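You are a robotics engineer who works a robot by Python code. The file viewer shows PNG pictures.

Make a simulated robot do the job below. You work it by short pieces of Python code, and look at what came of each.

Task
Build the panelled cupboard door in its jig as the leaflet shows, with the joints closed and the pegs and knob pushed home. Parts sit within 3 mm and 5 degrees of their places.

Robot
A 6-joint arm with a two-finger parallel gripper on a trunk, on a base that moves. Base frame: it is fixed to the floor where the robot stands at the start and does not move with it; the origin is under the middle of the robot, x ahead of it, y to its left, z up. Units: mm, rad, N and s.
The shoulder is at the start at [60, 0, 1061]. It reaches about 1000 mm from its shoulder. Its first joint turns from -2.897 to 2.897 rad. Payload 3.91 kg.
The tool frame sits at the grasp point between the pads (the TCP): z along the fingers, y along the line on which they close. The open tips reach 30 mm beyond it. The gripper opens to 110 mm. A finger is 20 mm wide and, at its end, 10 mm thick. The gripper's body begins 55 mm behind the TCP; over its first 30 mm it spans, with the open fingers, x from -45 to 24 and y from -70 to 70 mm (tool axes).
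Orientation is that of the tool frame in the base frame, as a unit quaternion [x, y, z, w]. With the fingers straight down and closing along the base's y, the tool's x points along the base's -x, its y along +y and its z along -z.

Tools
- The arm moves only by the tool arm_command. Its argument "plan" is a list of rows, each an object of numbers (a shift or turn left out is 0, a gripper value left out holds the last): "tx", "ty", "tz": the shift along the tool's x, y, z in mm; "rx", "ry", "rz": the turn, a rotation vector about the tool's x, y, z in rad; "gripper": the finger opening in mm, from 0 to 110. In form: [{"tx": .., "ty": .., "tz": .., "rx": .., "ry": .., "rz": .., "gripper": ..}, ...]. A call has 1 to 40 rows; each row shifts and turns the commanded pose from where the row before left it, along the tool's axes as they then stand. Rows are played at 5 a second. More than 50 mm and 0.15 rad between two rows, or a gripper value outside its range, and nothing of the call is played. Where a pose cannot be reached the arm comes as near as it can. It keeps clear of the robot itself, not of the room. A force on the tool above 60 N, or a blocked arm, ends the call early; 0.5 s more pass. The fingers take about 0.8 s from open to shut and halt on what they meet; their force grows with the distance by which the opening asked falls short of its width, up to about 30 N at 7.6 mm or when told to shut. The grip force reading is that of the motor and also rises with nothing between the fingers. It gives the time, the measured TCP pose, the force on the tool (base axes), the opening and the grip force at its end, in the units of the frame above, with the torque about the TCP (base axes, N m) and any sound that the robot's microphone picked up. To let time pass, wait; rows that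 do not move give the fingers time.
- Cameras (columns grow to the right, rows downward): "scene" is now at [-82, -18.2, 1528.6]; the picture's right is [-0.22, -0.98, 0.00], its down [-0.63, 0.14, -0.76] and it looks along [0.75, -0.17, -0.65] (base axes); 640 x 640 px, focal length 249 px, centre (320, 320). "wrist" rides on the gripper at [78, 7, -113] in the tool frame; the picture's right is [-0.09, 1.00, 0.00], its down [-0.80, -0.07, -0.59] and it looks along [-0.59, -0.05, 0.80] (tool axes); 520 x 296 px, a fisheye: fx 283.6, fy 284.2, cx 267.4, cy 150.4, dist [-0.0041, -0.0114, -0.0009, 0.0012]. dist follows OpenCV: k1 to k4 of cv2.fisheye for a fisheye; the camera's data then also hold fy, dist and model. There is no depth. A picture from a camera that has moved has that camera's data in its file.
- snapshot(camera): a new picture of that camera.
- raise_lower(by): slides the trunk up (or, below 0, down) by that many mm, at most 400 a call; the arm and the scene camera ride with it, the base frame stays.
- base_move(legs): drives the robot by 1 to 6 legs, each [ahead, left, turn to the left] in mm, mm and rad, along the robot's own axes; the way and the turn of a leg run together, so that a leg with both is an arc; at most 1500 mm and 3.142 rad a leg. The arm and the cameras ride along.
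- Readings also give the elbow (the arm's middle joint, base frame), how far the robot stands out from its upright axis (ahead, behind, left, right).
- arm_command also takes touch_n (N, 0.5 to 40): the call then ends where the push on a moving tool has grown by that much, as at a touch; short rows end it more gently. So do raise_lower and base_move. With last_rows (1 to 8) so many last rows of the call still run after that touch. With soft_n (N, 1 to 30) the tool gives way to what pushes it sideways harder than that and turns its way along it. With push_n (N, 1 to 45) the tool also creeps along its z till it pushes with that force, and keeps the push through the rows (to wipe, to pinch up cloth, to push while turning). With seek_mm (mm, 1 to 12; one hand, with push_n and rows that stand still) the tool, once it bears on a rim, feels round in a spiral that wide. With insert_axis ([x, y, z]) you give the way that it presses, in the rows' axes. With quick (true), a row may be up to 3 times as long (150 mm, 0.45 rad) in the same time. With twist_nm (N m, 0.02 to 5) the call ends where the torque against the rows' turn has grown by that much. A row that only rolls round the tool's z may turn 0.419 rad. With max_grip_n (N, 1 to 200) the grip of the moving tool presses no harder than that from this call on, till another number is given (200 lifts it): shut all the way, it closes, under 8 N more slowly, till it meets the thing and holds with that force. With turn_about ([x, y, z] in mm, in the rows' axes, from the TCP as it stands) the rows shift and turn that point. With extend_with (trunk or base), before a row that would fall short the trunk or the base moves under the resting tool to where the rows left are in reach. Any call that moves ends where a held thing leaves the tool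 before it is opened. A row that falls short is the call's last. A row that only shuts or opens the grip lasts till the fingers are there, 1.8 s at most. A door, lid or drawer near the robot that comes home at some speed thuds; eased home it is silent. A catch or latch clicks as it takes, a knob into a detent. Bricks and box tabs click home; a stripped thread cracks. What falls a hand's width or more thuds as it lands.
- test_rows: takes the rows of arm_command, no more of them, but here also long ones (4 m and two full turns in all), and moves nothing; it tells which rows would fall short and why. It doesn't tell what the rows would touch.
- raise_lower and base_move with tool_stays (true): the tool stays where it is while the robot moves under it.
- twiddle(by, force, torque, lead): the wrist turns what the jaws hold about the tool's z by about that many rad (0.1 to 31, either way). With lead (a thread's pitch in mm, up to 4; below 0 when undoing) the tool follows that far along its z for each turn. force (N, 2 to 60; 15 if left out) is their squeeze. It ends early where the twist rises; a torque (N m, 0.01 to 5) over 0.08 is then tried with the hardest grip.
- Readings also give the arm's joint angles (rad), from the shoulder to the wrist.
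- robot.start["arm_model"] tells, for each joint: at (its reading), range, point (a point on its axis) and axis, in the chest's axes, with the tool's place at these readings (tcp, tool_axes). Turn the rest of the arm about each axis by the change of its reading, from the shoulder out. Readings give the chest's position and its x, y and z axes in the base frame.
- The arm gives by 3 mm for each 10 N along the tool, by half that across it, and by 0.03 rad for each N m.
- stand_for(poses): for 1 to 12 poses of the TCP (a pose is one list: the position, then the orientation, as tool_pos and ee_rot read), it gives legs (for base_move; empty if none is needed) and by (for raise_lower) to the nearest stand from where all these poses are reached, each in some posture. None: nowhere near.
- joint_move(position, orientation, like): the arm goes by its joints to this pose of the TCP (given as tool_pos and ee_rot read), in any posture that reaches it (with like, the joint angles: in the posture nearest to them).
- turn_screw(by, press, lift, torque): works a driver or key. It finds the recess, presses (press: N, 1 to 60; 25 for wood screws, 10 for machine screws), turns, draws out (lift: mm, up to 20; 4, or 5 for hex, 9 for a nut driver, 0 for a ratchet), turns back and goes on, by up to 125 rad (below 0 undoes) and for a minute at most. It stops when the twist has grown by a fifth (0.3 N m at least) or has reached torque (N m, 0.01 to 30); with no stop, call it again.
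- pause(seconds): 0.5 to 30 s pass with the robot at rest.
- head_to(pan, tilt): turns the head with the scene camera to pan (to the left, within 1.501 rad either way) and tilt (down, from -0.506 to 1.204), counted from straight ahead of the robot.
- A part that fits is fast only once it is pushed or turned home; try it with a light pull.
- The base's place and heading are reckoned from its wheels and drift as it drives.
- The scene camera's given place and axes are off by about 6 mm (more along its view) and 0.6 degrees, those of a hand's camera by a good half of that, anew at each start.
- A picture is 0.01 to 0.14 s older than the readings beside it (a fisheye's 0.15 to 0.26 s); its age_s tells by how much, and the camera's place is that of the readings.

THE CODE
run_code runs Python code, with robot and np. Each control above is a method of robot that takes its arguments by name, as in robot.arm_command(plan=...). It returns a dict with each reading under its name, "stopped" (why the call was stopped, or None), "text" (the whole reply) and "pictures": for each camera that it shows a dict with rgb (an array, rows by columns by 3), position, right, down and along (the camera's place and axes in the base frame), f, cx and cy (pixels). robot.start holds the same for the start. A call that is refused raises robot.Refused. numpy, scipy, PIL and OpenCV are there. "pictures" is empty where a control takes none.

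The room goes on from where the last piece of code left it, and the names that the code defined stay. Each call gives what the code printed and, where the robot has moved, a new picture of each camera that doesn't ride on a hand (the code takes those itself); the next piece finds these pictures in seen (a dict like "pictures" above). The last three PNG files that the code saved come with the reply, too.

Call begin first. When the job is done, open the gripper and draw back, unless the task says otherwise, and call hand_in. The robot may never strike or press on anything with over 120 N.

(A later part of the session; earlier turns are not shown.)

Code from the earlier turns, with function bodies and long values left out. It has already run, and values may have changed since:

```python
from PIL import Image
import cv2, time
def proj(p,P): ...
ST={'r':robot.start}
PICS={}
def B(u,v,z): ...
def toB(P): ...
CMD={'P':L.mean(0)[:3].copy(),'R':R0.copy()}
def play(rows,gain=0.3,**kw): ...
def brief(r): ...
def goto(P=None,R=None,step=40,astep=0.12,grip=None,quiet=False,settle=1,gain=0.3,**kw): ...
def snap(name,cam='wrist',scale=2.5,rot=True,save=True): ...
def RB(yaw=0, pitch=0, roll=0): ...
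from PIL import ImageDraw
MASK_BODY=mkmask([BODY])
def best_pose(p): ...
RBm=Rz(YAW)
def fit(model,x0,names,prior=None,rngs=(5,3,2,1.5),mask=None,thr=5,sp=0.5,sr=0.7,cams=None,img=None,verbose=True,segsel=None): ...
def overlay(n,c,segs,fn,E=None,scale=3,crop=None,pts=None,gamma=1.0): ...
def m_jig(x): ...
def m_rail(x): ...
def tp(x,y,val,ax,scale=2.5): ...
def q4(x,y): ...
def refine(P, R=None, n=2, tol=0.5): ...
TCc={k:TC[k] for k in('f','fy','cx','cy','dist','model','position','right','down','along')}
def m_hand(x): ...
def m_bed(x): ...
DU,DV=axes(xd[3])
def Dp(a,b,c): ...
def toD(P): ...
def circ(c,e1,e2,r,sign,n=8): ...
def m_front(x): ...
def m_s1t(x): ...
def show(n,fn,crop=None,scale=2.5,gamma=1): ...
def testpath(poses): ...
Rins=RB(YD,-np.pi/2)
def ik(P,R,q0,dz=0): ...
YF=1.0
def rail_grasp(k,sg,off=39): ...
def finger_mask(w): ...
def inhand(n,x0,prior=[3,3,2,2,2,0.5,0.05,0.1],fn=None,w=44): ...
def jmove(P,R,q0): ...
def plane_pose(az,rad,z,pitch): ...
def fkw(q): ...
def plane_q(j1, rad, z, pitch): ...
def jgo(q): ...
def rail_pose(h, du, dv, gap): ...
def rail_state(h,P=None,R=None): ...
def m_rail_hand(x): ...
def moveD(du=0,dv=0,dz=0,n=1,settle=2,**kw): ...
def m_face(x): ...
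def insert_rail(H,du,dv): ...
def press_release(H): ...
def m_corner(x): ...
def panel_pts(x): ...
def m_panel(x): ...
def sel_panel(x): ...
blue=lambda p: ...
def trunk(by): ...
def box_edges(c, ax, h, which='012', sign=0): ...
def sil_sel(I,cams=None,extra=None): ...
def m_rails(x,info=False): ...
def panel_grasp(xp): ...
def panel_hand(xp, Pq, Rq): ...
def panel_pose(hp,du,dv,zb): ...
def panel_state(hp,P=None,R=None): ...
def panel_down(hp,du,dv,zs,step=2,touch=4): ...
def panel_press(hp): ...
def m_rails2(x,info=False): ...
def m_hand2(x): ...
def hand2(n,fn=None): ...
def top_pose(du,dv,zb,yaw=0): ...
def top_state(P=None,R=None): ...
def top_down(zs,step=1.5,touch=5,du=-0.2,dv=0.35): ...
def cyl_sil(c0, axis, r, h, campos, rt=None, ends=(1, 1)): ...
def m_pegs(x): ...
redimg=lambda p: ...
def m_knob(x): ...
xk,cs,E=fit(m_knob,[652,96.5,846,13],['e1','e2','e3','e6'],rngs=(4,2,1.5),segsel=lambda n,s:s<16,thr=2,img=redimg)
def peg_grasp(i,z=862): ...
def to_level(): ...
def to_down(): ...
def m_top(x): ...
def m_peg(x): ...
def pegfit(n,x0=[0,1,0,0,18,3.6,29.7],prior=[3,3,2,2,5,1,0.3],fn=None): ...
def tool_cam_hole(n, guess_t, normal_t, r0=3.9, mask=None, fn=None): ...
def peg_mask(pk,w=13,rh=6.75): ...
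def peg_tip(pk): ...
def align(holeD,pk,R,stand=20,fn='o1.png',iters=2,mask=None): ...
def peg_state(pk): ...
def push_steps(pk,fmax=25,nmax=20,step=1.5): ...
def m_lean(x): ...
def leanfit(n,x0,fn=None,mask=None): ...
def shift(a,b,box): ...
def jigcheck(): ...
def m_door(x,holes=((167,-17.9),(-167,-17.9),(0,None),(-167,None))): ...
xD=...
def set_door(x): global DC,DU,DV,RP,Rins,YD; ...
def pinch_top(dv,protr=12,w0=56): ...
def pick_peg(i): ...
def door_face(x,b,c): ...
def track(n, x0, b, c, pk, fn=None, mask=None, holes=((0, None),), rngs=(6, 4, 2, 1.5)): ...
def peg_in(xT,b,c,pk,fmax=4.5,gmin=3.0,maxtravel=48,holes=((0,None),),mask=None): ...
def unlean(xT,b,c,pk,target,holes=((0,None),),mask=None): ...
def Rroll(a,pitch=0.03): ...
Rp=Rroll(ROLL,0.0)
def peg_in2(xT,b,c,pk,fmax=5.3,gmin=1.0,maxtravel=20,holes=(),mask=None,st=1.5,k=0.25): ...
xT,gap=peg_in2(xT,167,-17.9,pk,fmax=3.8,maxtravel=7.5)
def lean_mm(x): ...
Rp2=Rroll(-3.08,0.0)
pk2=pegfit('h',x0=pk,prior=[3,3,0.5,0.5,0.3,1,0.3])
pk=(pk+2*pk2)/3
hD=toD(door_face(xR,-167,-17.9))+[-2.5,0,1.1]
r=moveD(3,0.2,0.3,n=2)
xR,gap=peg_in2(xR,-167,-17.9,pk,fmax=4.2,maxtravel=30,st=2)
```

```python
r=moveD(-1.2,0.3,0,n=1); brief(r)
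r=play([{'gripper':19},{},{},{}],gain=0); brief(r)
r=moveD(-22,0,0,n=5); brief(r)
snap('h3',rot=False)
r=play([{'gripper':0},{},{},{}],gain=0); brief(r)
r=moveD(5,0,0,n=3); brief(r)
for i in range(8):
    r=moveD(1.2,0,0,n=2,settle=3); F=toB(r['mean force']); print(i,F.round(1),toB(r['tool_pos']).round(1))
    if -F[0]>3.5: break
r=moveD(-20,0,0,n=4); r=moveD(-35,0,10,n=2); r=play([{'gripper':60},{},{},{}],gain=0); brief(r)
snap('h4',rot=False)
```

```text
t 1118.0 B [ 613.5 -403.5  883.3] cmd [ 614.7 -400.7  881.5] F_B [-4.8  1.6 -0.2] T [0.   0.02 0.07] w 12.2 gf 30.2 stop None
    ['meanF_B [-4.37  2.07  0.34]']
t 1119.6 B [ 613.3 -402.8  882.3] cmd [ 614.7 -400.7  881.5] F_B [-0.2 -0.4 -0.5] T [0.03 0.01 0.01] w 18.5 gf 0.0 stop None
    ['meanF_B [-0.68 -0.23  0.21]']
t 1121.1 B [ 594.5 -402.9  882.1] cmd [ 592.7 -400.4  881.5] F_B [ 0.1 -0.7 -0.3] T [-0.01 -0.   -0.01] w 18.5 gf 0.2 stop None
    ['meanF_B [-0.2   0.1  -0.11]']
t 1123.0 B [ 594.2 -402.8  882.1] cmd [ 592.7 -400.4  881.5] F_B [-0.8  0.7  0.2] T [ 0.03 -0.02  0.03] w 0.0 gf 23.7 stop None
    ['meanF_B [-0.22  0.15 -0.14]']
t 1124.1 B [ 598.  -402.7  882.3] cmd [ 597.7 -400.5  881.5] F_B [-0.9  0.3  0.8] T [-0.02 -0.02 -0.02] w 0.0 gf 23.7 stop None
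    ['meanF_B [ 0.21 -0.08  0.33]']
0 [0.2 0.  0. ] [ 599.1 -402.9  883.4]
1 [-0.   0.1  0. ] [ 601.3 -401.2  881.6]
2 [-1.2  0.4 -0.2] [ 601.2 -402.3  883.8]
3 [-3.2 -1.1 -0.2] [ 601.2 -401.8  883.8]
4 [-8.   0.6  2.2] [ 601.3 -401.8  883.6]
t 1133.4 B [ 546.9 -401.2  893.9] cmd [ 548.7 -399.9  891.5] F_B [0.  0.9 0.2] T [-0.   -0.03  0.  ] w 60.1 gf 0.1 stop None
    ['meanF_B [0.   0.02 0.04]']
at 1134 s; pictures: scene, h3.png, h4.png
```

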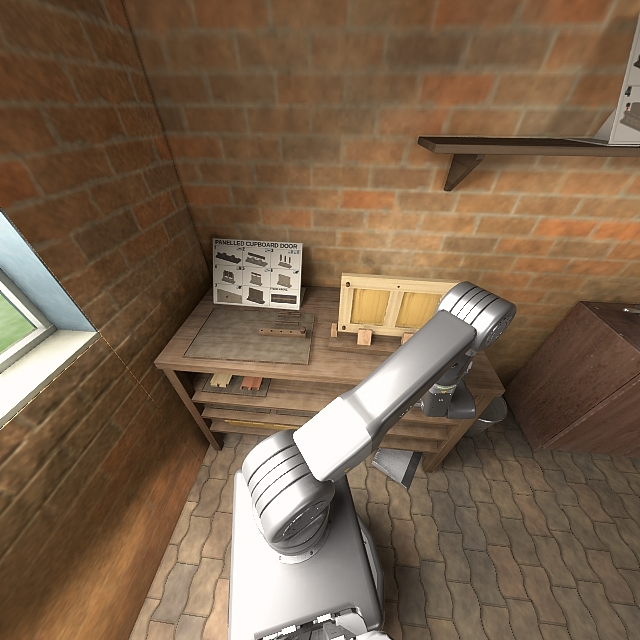

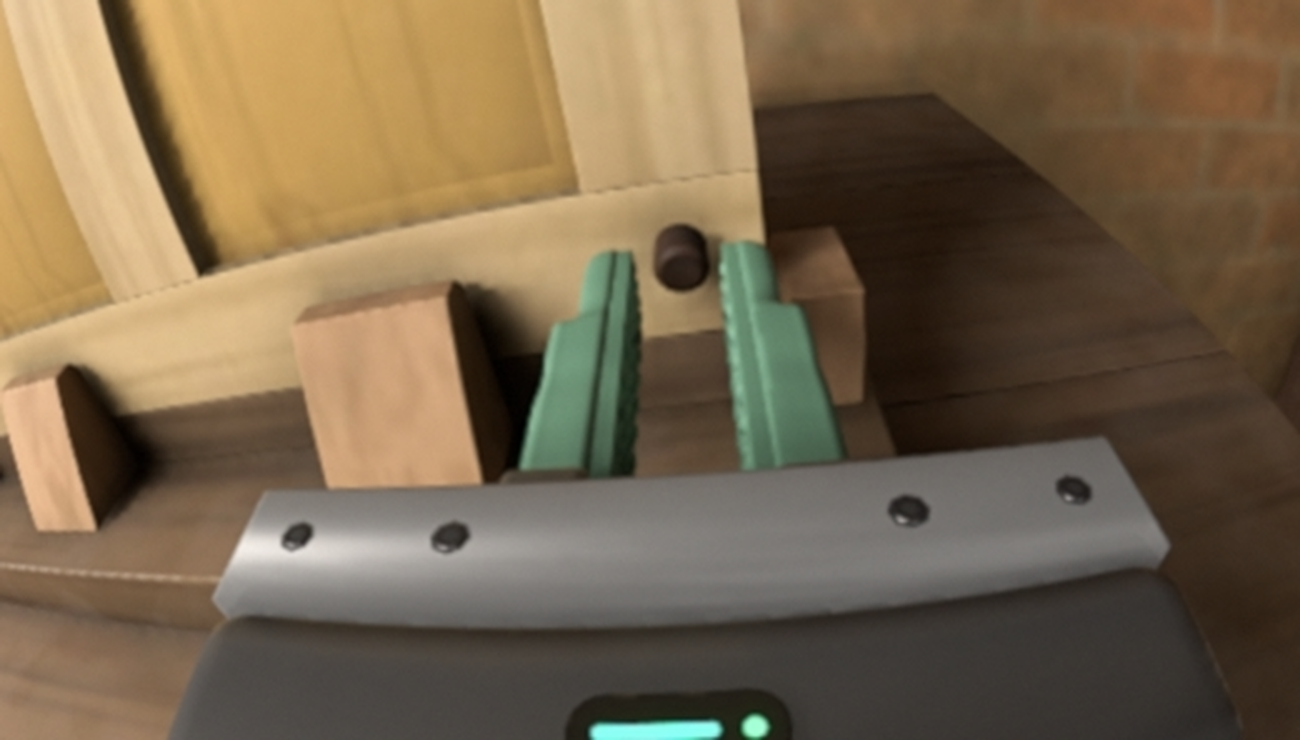

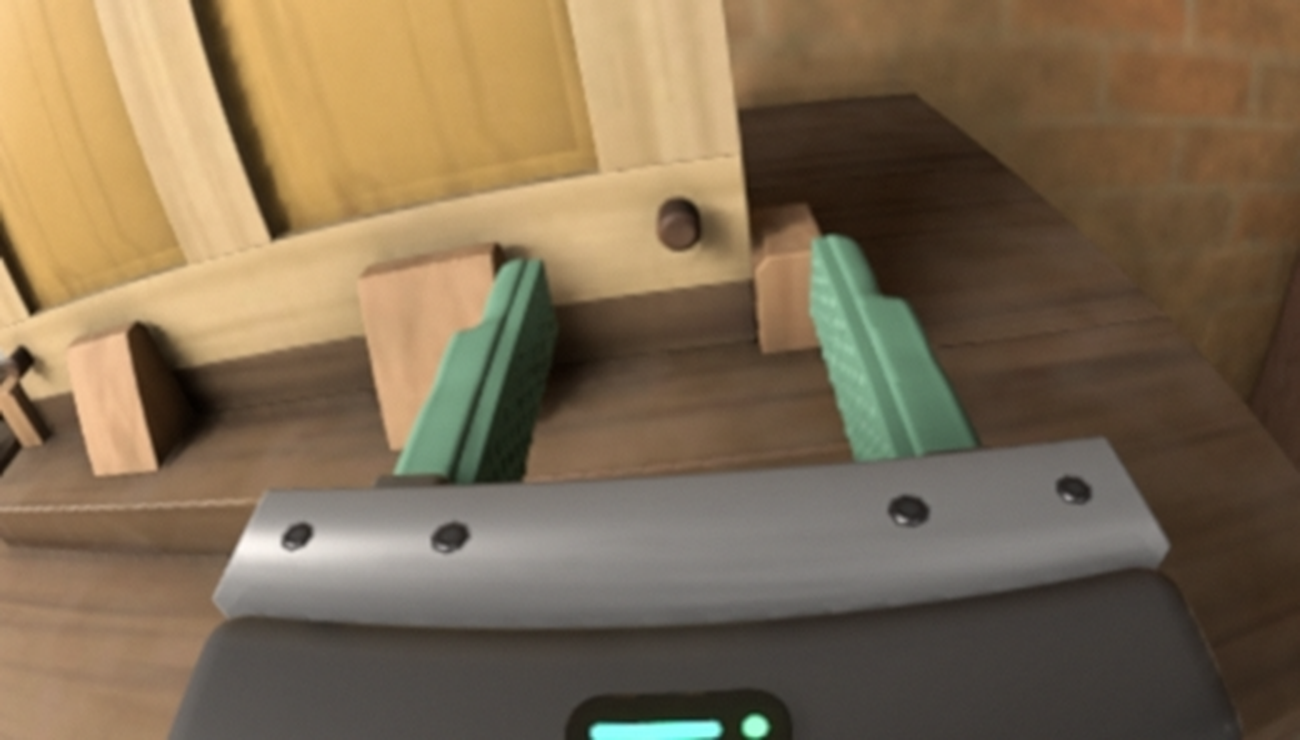

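```python
r=goto(RBm@Dp(-125,-167,60),Rp2,grip=110,quiet=True)
r=goto(RBm@Dp(-150,-100,170),Rp,quiet=True); snap('k1',save=False)
r=goto(RBm@Dp(-150,60,170),Rp,quiet=True); snap('k2',rot=False)
mk=finger_mask(110)
md=lambda x:m_door(x,((0,None),))
xN,cs,E=fit(md,xD,['k1','k2'],prior=[5,5,5,2,3,6,0.5,0.003],mask=mk,rngs=(6,4,2,1.5),thr=3)
overlay('k1',cs['k1'],md(xN),'o1.png',E['k1'],scale=2.5)
r=goto(RBm@Dp(-130,190,230),Rp,quiet=True,grip=40)
r=play([{'rz':2.8/14} for _ in range(14)]+[{}],gain=0); brief(r); print(r['joint angles'])
to_down()
```

```text
x [ 656.45 -233.94  899.36   -0.33   -0.      5.45  159.2     1.  ] 
sd [0.62 0.42 0.59 0.08 0.18 0.78 0.44 0.  ] n 312 med 0.16 D [0.36 0.21 0.11 0.18 0.17 0.17]
t 1144.2 B [ 528.3  -43.2 1128.1] cmd [ 527.7  -42.9 1129.9] F_B [ 0.3 -0.1  0. ] T [ 0.   -0.01  0.  ] w 39.8 gf 0.1 stop None
[0.302, 0.449, 0.0, 2.203, 0.03, -1.079, -0.016]
[ 538.8  -37.4 1190.7] [0.302, 0.175, 0.0, 2.049, -0.003, -0.431, 0.003] None
[ 540.6  -37.2 1189.4] [0.3, 0.155, 0.0, 1.698, -0.003, 0.586, 0.002] None
[ 540.9  -37.3 1189.5] [0.302, 0.367, 0.0, 1.307, 0.003, 1.367, -0.002] None
at 1150 s; pictures: scene, k2.png, o1.png
```

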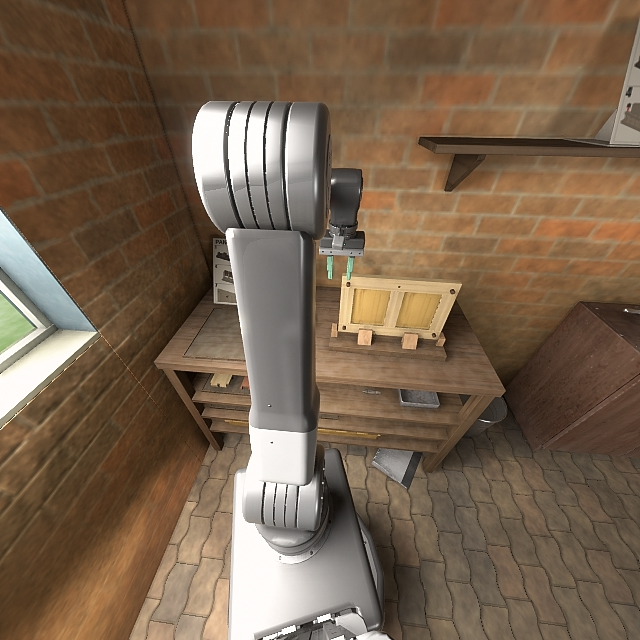

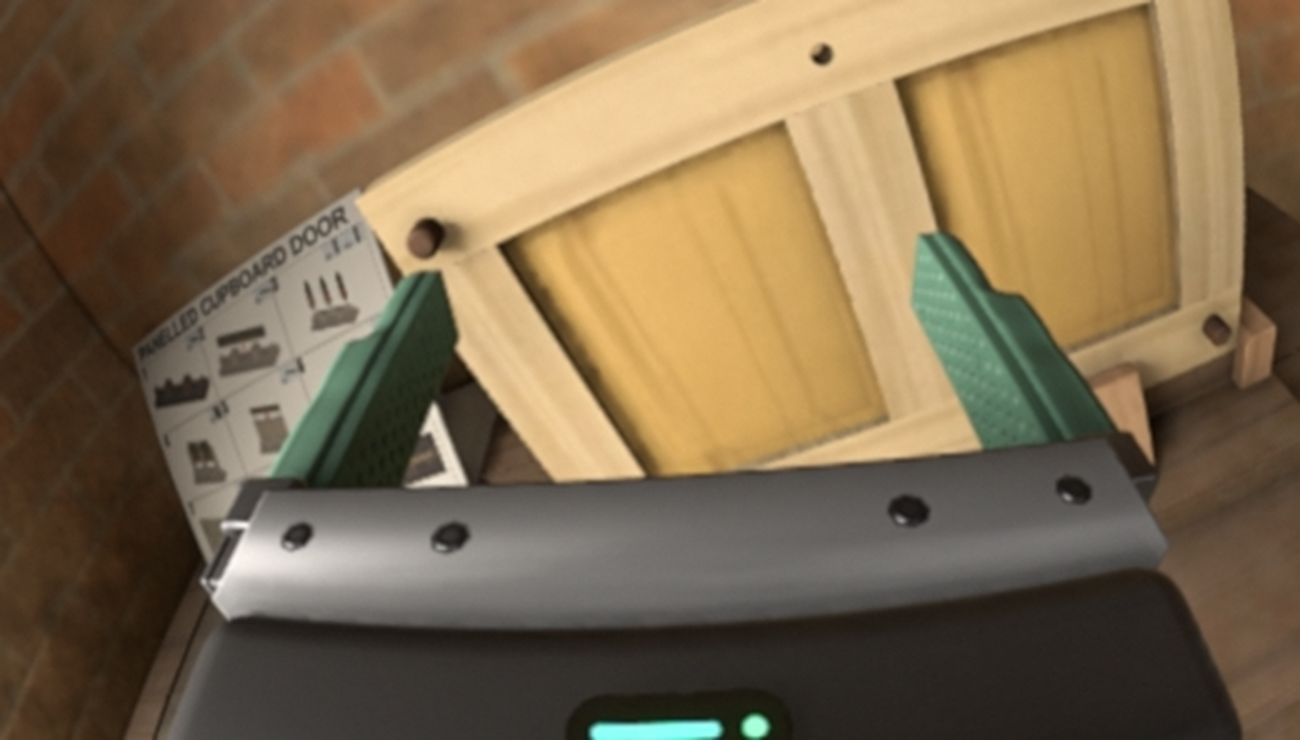

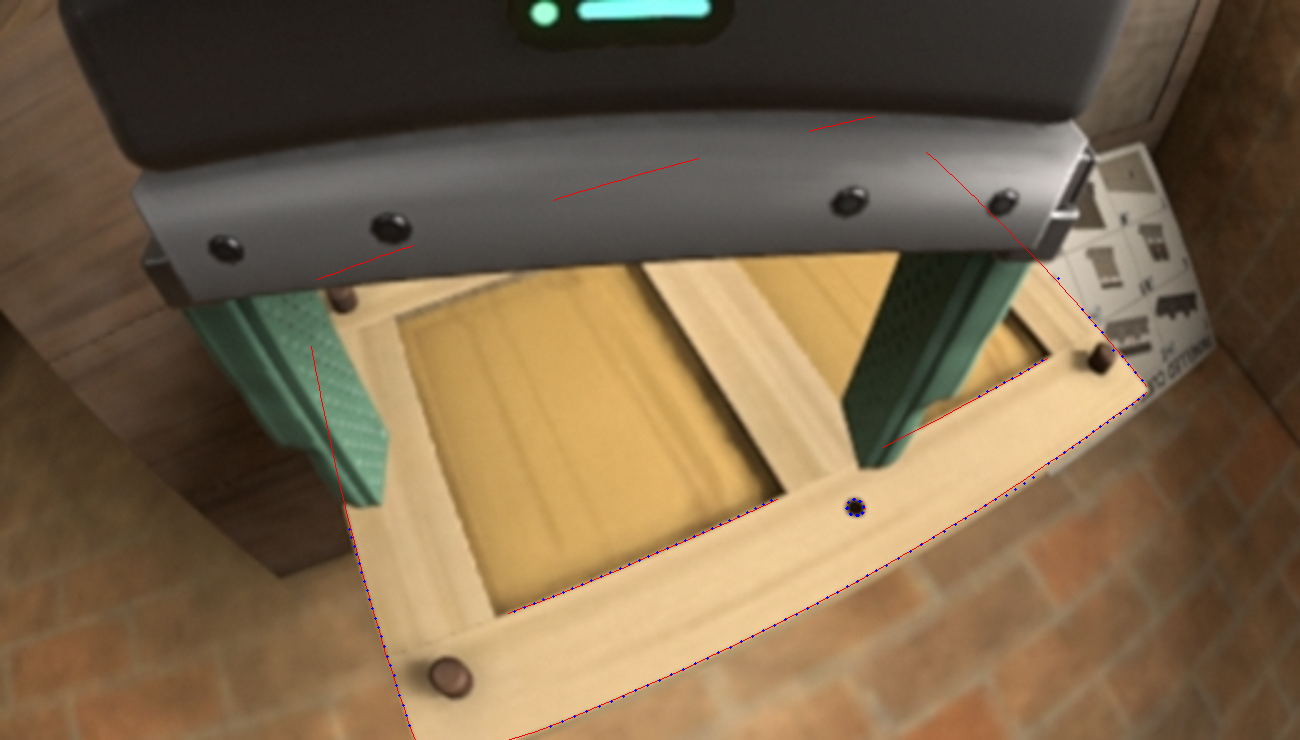

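```python
Rg=RB(np.radians(1.7)); Pg=B(xk[0],xk[1],861.5)-YF*Rg[:,1]+B(0,0.3,0)
goto(B(560,110,1150),RB(0),quiet=True)
goto(Pg+[0,0,90],Rg,grip=44,quiet=True); snap('q1',save=False)
refine(Pg+[0,0,30],Rg,3); snap('q2')
mkn=lambda x:circ(np.array([x[0],x[1],x[2]]),np.array([1.,0,0]),np.array([0,1.,0]),x[3],0,16)
xk2,cs,E=fit(mkn,xk,['q1','q2'],prior=[3,3,0.5,0.3],mask=finger_mask(44),rngs=(3,2,1.5),thr=2)
overlay('q2',cs['q2'],mkn(xk2),'o1.png',E['q2'],scale=10,crop=(520,380,730,600),gamma=0.7)
```

```text
err B [ 0.98 -0.53  0.41] rot mrad [ 2.3 -1.6 -2.8]
x [650.11  98.19 850.45  12.72] 
sd [0.45 0.37 0.49 0.07] n 87 med 0.29 D [0.68 0.02 0.32 0.01 0.33 0.01]
at 1156 s; pictures: scene, q2.png, o1.png
```

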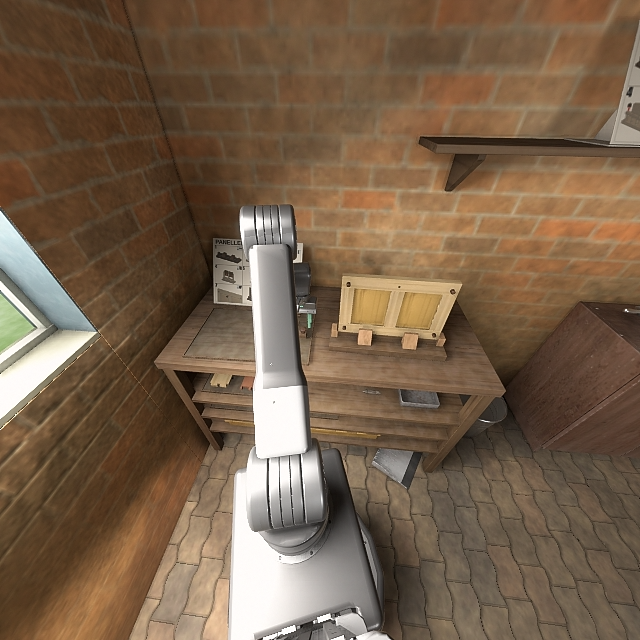

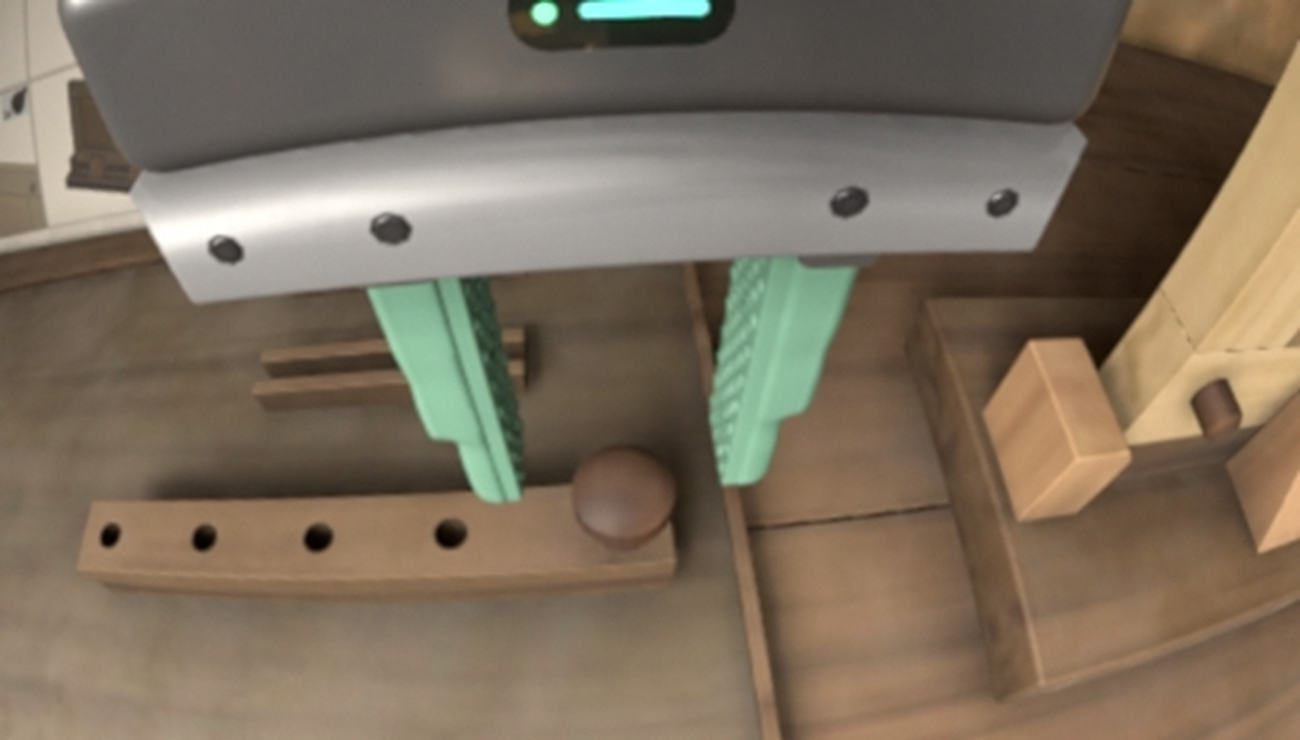

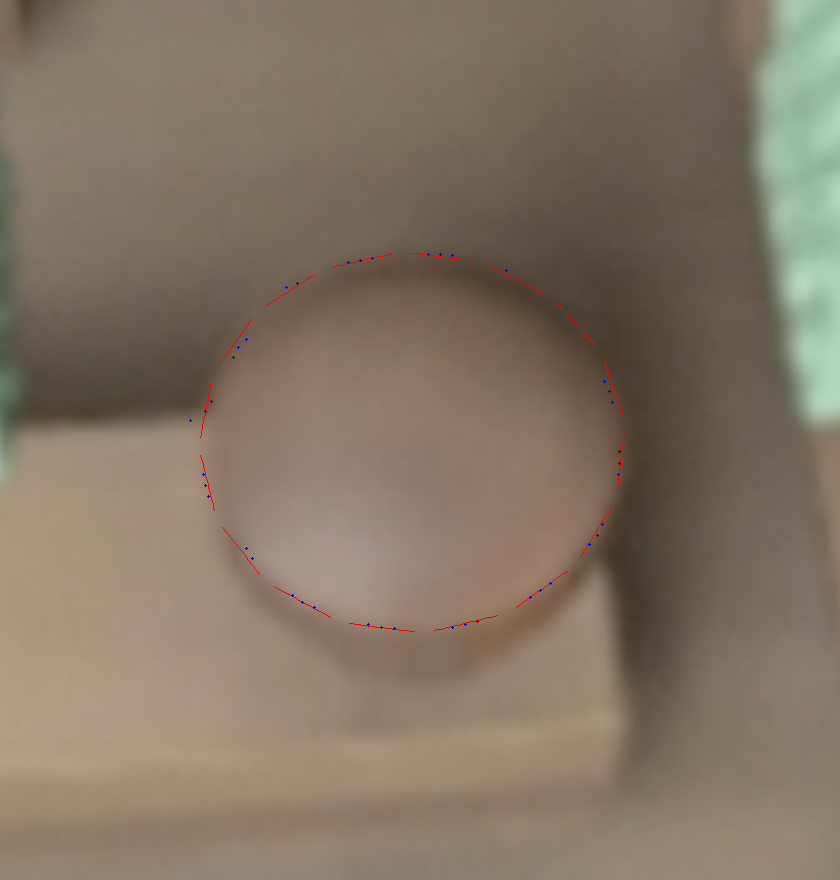

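```python
Pg=B(650.5,98.4,861.5)-YF*Rg[:,1]
refine(Pg+[0,0,18],Rg,3)
r=goto(Pg,Rg,step=3,touch_n=3,settle=2,grip=36)
if r['stopped']: goto(CMD['P']+[0,0,1.2],quiet=True)
snap('q3',save=False)
r=play([{'gripper':0},{},{},{}]); brief(r)
snap('q4',save=False); Pq=toB(best_pose(PICS['q4'])[0]); z0=Pq[2]-830.6; print('grasp',Pq,'z0',z0)
r=goto(CMD['P']+[0,0,32],step=4,settle=2,touch_n=10)
snap('q5',save=False)
goto(B(620,130,1000),quiet=True); snap('q6')
ims=[show(n,None,crop=(520,340,730,560),scale=5.5,gamma=0.7) for n in('q3','q4','q5','q6')]
im=Image.new('RGB',(ims[0].width*4,ims[0].height))
for i,a in enumerate(ims): im.paste(a,(i*a.width,0))
im.save('o1.png')
```

```text
err B [ 0.22  0.39 -0.16] rot mrad [ 3.6  2.7 -2.8]
t 1159.7 B [649.6  96.5 863.4] cmd [650.3  97.1 862.1] F_B [-0.1  0.4  0.1] T [-0.02 -0.02 -0.01] w 35.5 gf 0.1 stop None
    ['meanF_B [-0.17 -0.    0.04]']
t 1161.6 B [649.5  96.4 863.6] cmd [650.   96.9 862.5] F_B [-0.6 -0.1  0.5] T [ 0.03 -0.01  0.02] w 24.7 gf 29.9 stop None
    ['meanF_B [ 0.37 -0.04  0.01]']
grasp [649.341  96.601 862.761] z0 32.16064500744244
t 1164.4 B [650.3  98.6 894.2] cmd [650.1  97.4 894.4] F_B [0.1 0.3 0.4] T [-0.    0.01 -0.02] w 24.7 gf 30.2 stop None
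    ['meanF_B [ 0.07 -0.27  0.15]']
at 1167 s; pictures: scene, q6.png, o1.png
```

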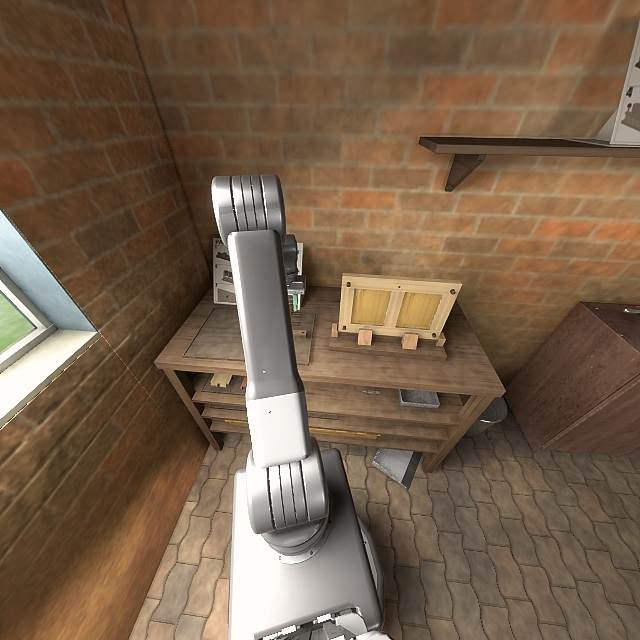

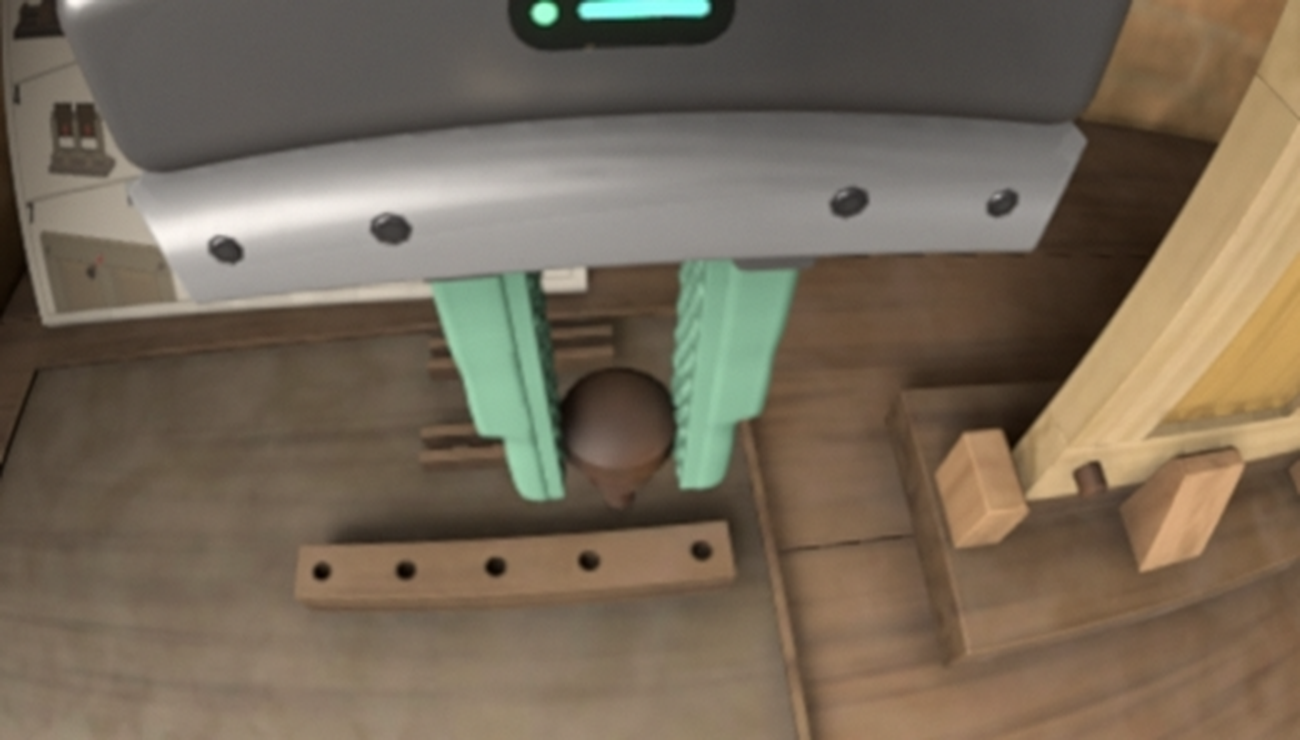

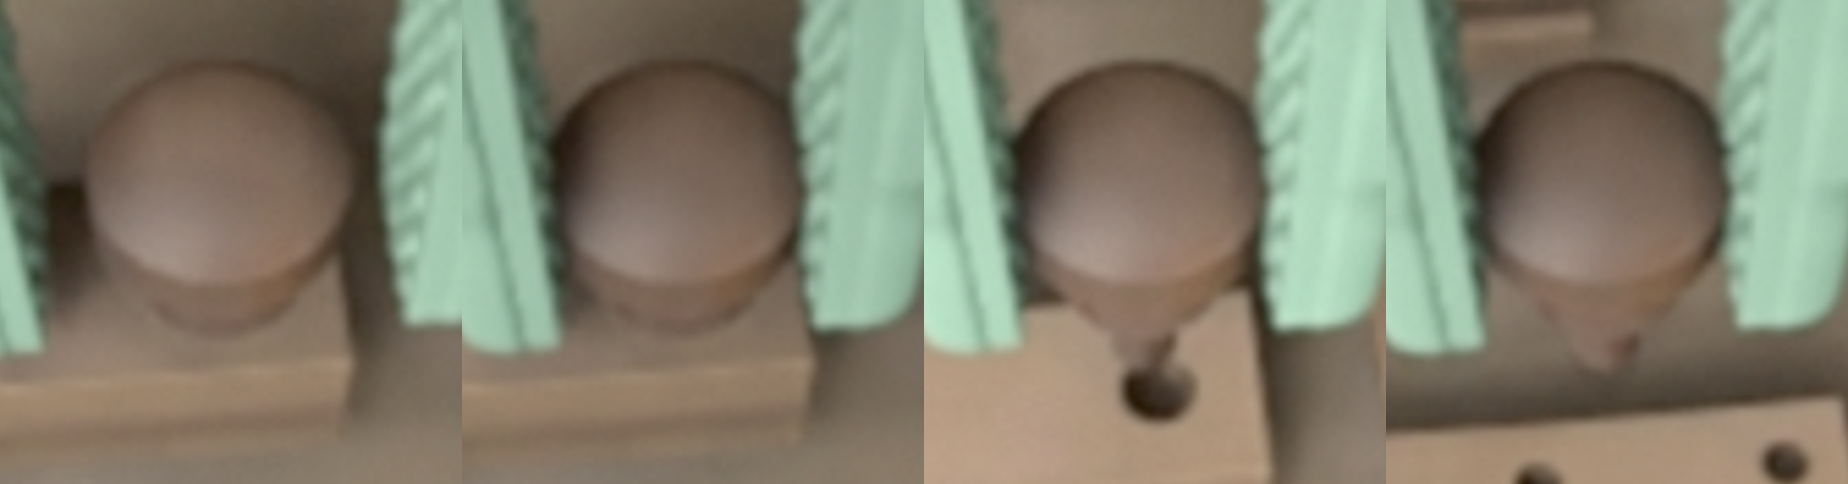

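```python
goto(B(540,100,1190),RB(0),quiet=True)
to_level()
xD_old=xD.copy()
Rk=RB(np.radians(-0.4),-np.pi/2+0.02)
r=goto(RBm@Dp(-115,110,230),Rins,quiet=True)
r=goto(RBm@Dp(-100,0,181),Rk); print(r['joint angles'])
snap('h')
def m_kn(x):
    px,py,tx,ty,L,rs,z0,hr=x; ax=np.array([np.radians(tx),np.radians(ty),1.]); ax/=np.linalg.norm(ax); c=np.array([px,py,z0])
    e1=np.cross([0,1.,0],ax); e1/=np.linalg.norm(e1); e2=np.cross(ax,e1)
    rim=circ(c-hr*ax,e1,e2,12.72,0,16)
    Bs=cyl_sil(c+L*ax,-ax,rs,L*0.3,TCc['position'],ends=(1,0))
    return rim+Bs
xq,cs,E=fit(m_kn,[0.5,1.2,0,0,17.9,3.5,z0,19.85],['h'],prior=[3,3,0.7,0.7,3,1,0.3,0.3],cams={'h':TCc},mask=MASK_BODY,sp=0.01,sr=0.01,rngs=(3,2,1.5),thr=3)
overlay('h',TCc,m_kn(xq),'o1.png',E['h'],scale=10,crop=(520,340,730,600),gamma=0.7)
```

```text
[ 538.3  -38.8 1191.1] [0.304, 0.154, 0.0, 1.696, 0.002, 0.588, 0.0] None
[ 539.3  -39.1 1190. ] [0.3, 0.176, 0.0, 2.047, 0.009, -0.431, -0.009] None
[ 539.   -39.  1190.1] [0.3, 0.264, 0.0, 2.115, 0.005, -0.784, -0.005] None
t 1177.1 B [ 555.1 -232.3 1080.9] cmd [ 555.8 -232.5 1081.2] F_B [ 0.3 -0.7  0.9] T [ 0.02 -0.03 -0.02] w 24.7 gf 29.9 stop None
[0.883, 0.717, 0.0, 2.002, -0.6, -1.197, 0.232]
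x [-0.96  1.19  0.2   0.18 17.36  3.68 32.23 19.78] 
sd [0.38 0.09 0.62 0.27 1.06 0.16 0.29 0.29] n 52 med 0.28 D [0. 0. 0. 0. 0. 0.]
at 1178 s; pictures: scene, h.png, o1.png
```

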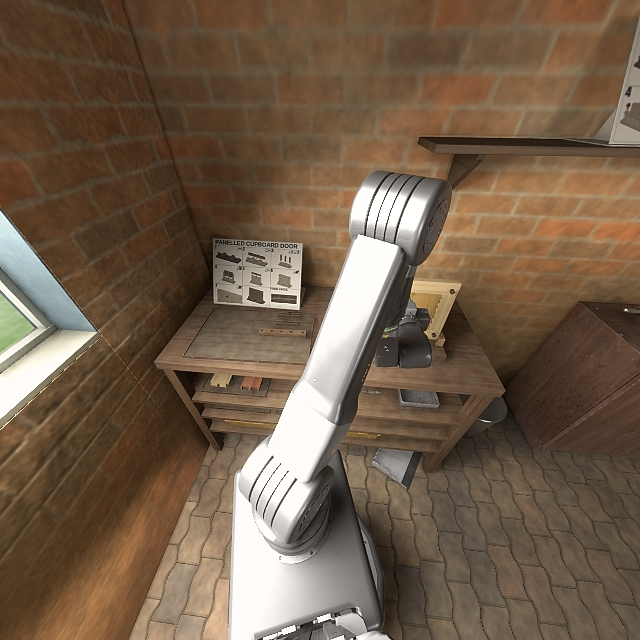

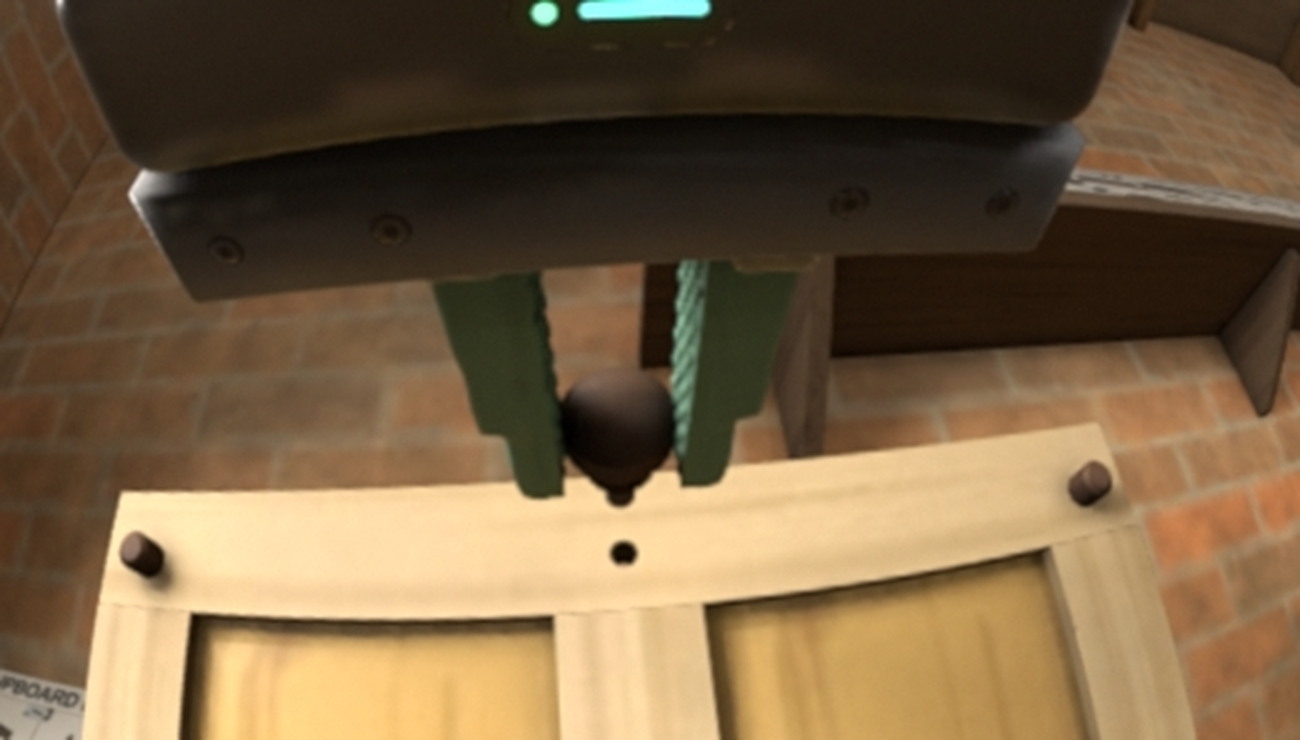

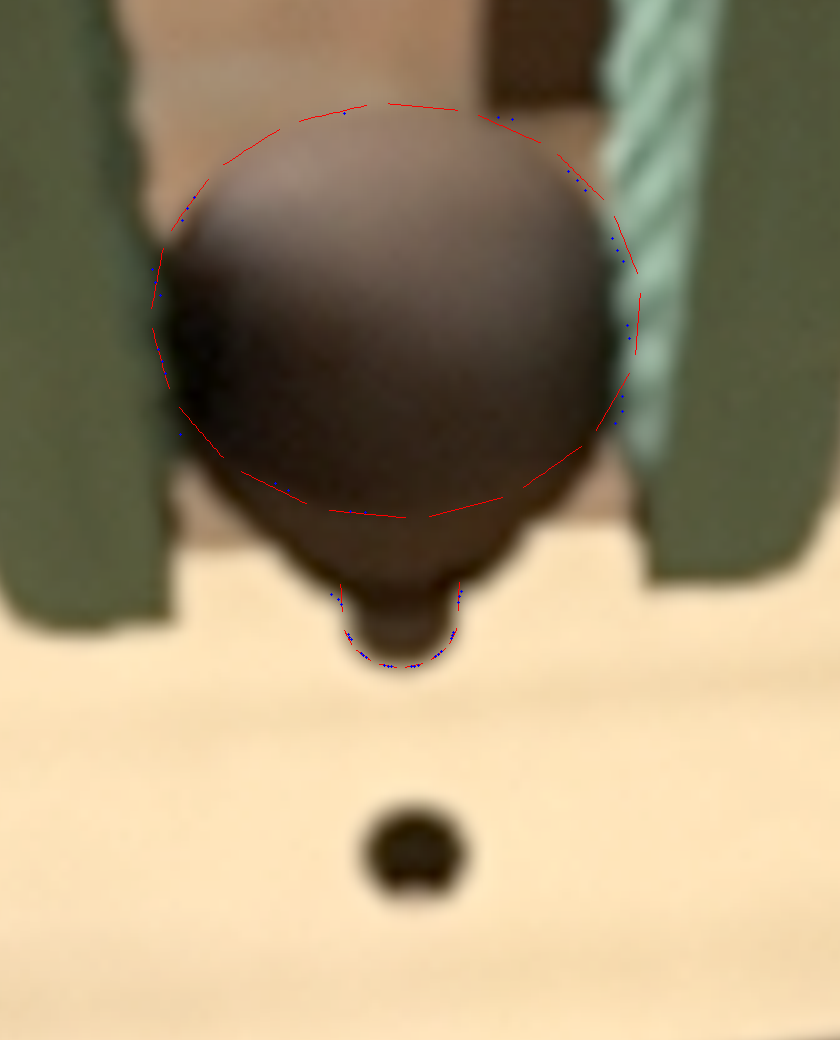

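```python
pkk=np.array(xq[:7]); pkk[4]=17.6; pkk[0]-=0.1
def knob_mask(pk):
    m=Image.new('L',(520,296),0); d=ImageDraw.Draw(m); a=np.linspace(0,2*np.pi,24)
    for rings in[[(13,pk[6]-22),(13,pk[6]-13),(8.5,pk[6])],[(pk[5],pk[6]),(pk[5],pk[6]+pk[4]+1)]]:
        pts=np.vstack([np.c_[pk[0]+r_*np.cos(a),pk[1]+r_*np.sin(a),0*a+z] for r_,z in rings])
        d.polygon([tuple(p) for p in cv2.convexHull(proj(TCc,pts).astype(np.float32))[:,0]],fill=255)
    return finger_mask(25)|(np.array(m)>0)
MK=knob_mask(pkk)
xK,gap=track('h',xN,0,177.3,pkk,fn='o2.png',mask=MK,holes=((0,None),))
tgtK=door_face(xK,0,177.3).copy(); print(tgtK,door_face(xN,0,177.3),door_face(xD,0,177.5))
hD=toD(tgtK)+[-2,0,-0.8]
dist=align(hD,pkk,Rk,stand=20,iters=3,mask=MK)
r=moveD(9,0,0,n=4); brief(r)
snap('h2',save=False); xK,gap=track('h2',xK,0,177.3,pkk,mask=MK,holes=((0,None),))
show('h2','o3.png',crop=(440,340,800,640),scale=7)
```

```text
door [ 656.73 -233.01  902.21   -0.56   -0.04    3.63] n 200 hole-head [58.  -0.4 -2. ]
[ 645.605 -233.548 1079.509] [ 645.445 -234.849 1076.656] [ 644.909 -234.361 1077.825]
err B [ 1.08 -0.05 -0.16] rot mrad [0.8 1.6 1.6]
hole off [0.08 0.33 3.83] n 38
tip to face 19.2 lateral B [-0.   -0.02  0.06]
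t 1181.3 B [ 583.4 -234.9 1079.7] cmd [ 583.4 -234.3 1078.6] F_B [ 0.6  0.1 -0.2] T [0.01 0.01 0.  ] w 24.7 gf 29.4 stop None
    ['meanF_B [ 0.42  0.   -0.12]']
door [ 656.65 -233.08  902.03   -0.68    0.03    3.66] n 199 hole-head [30.5 -0.4  0.1]
at 1182 s; pictures: scene, o2.png, o1.png, o3.png
```

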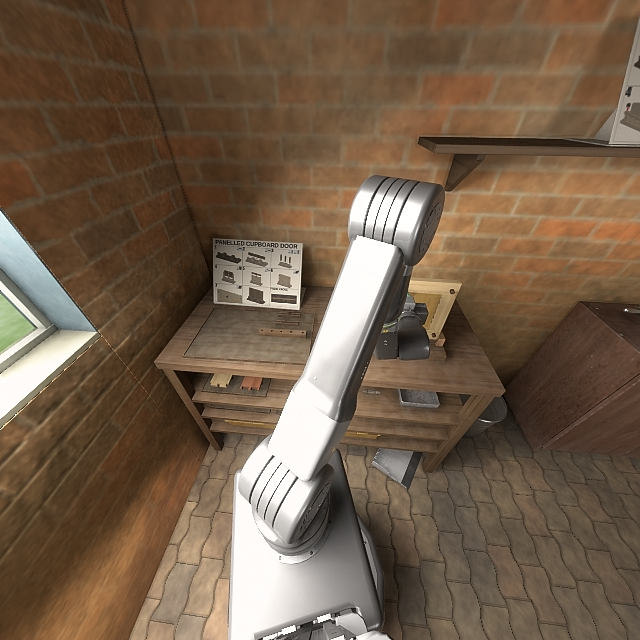

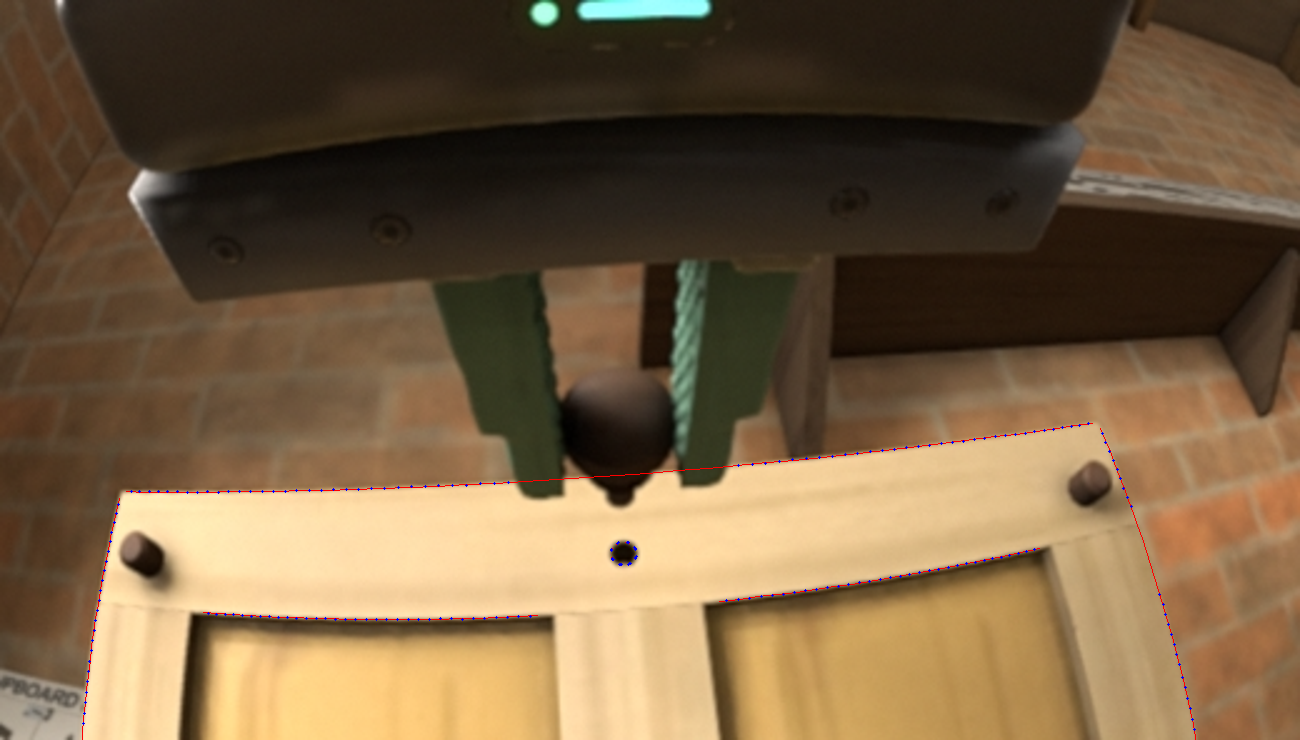

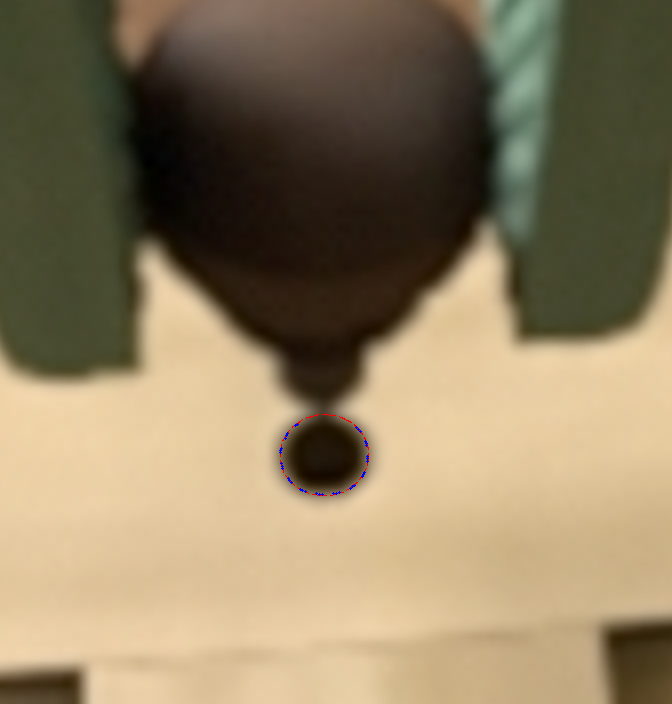

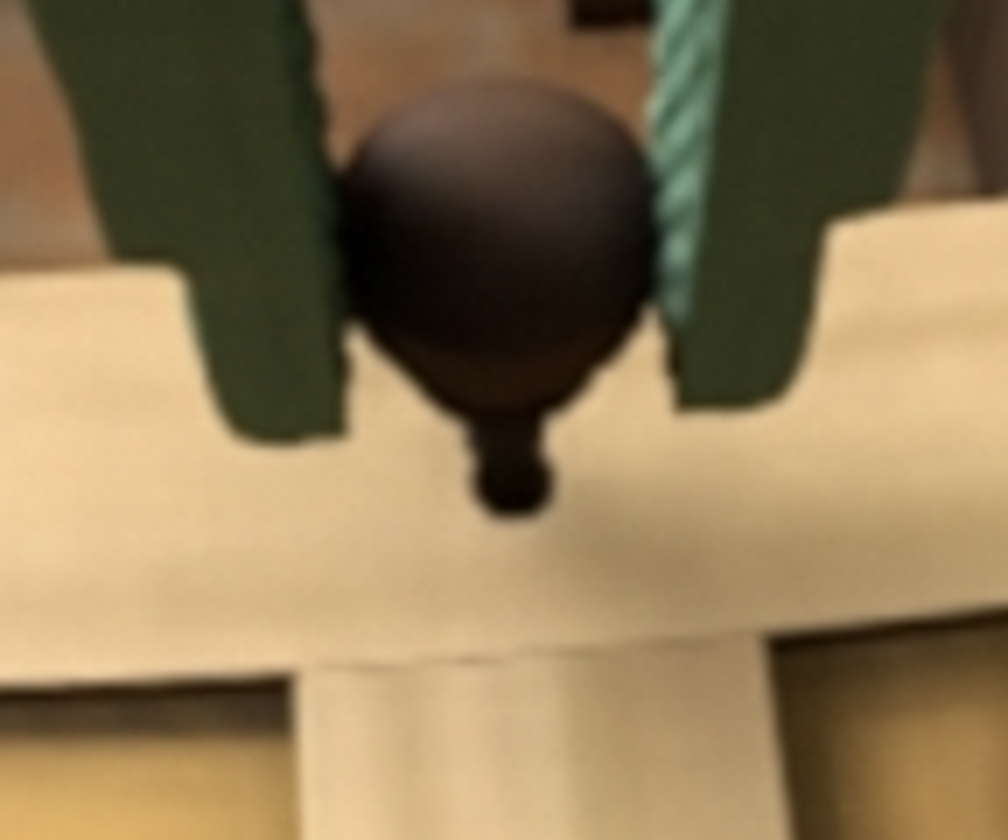

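```python
r=moveD(3,-0.5,-0.4,n=2); brief(r)
def kstep(xK,n,st=2,maxlean=5,fmax=3.5):
    for i in range(n):
        F=toB(ST['r']['mean force']); dv=float(np.clip(.25*F[1],-.4,.4)) if abs(F[1])>0.7 else 0; dz=float(np.clip(.25*F[2],-.4,.4)) if abs(F[2])>0.7 else 0
        r=moveD(st,dv,dz,n=2,settle=3); F=toB(r['mean force']); print(i,F.round(1),end=' ')
        snap('h2',save=False); xK,gap=track('h2',xK,0,177.3,pkk,mask=MK,holes=()); e=(door_face(xK,0,177.3)-tgtK)@DU; print('     lean mm',round(e,1))
        if -F[0]>fmax or e>maxlean or gap<2.5: break
    return xK,gap
xK,gap=kstep(xK,16)
show('h2','o3.png',crop=(440,340,800,640),scale=7);
```

```text
t 1182.7 B [ 586.7 -234.8 1077.9] cmd [ 586.4 -234.8 1078.2] F_B [-0.3  0.4 -0.9] T [0.   0.   0.04] w 24.7 gf 29.8 stop None
    ['meanF_B [ 0.14 -0.38 -0.44]']
0 [-0.2  0.1 -0. ] door [ 656.78 -232.74  902.24   -0.63   -0.01    3.31] n 185 hole-head [25.2  0.6  0.5]
     lean mm 0.1
1 [-0.2  0.1 -0.2] door [ 656.37 -232.73  902.13   -0.64   -0.02    4.19] n 188 hole-head [22.8  0.1  0.2]
     lean mm -0.3
2 [ 0.1  0.2 -0.6] door [ 656.65 -232.45  901.79   -0.69    0.19    4.62] n 189 hole-head [22.1  0.9  0.1]
     lean mm 0.6
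3 [-0.2 -0.1 -0.9] door [ 656.36 -232.89  901.86   -0.76    0.35    3.75] n 188 hole-head [19.9  0.6  0.6]
     lean mm 0.8
4 [-0.3  1.3  1.2] door [ 656.55 -232.76  902.2    -0.7     0.05    4.61] n 187 hole-head [16.7  0.6  1.3]
     lean mm 0.1
5 [-0.7 -0.5  0.6] door [ 656.18 -232.52  901.98   -0.72    0.35    4.14] n 181 hole-head [16.   0.   1.2]
     lean mm 0.7
6 [-0.   0.1 -0.3] door [ 656.45 -233.22  901.67   -0.56   -0.07    2.8 ] n 178 hole-head [12.3 -0.1  0.9]
     lean mm -0.4
7 [-0.   0.  -0.3] door [ 656.58 -233.38  901.97   -0.6     0.1     3.17] n 172 hole-head [10.5 -0.2  1.2]
     lean mm 0.3
8 [-0.4  0.8  1.3] door [ 656.11 -232.88  902.55   -0.56    0.07    3.13] n 173 hole-head [9.3 0.3 1.5]
     lean mm -0.3
9 [-0.6  0.7  0.4] door [ 656.89 -233.09  901.97   -0.54   -0.06    2.63] n 171 hole-head [7.2 0.2 1.3]
     lean mm 0.1
10 [-0.4 -0.4  2.4] door [ 656.54 -233.03  902.03   -0.6     0.51    2.18] n 169 hole-head [6.9 0.  1.7]
     lean mm 1.5
11 [-0.4  0.8  0.2] door [ 656.5  -233.37  902.24   -0.51    0.88    3.13] n 171 hole-head [6.  0.2 1.5]
     lean mm 2.6
12 [-0.3  0.2 -0.2] door [ 656.61 -233.03  902.26   -0.67    0.23    2.63] n 171 hole-head [2.8 0.3 1.2]
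     lean mm 0.7
13 [-0.7 -0.2 -0.1] door [ 656.83 -232.64  902.6    -0.62    1.14    3.44] n 170 hole-head [ 2.8 -0.   1.3]
     lean mm 3.7
14 [-0.5 -0.5  0.4] door [ 656.96 -232.4   902.72   -0.7     1.76    3.78] n 168 hole-head [ 2.8 -0.   1.4]
     lean mm 5.8
at 1207 s; pictures: scene, o3.png
```

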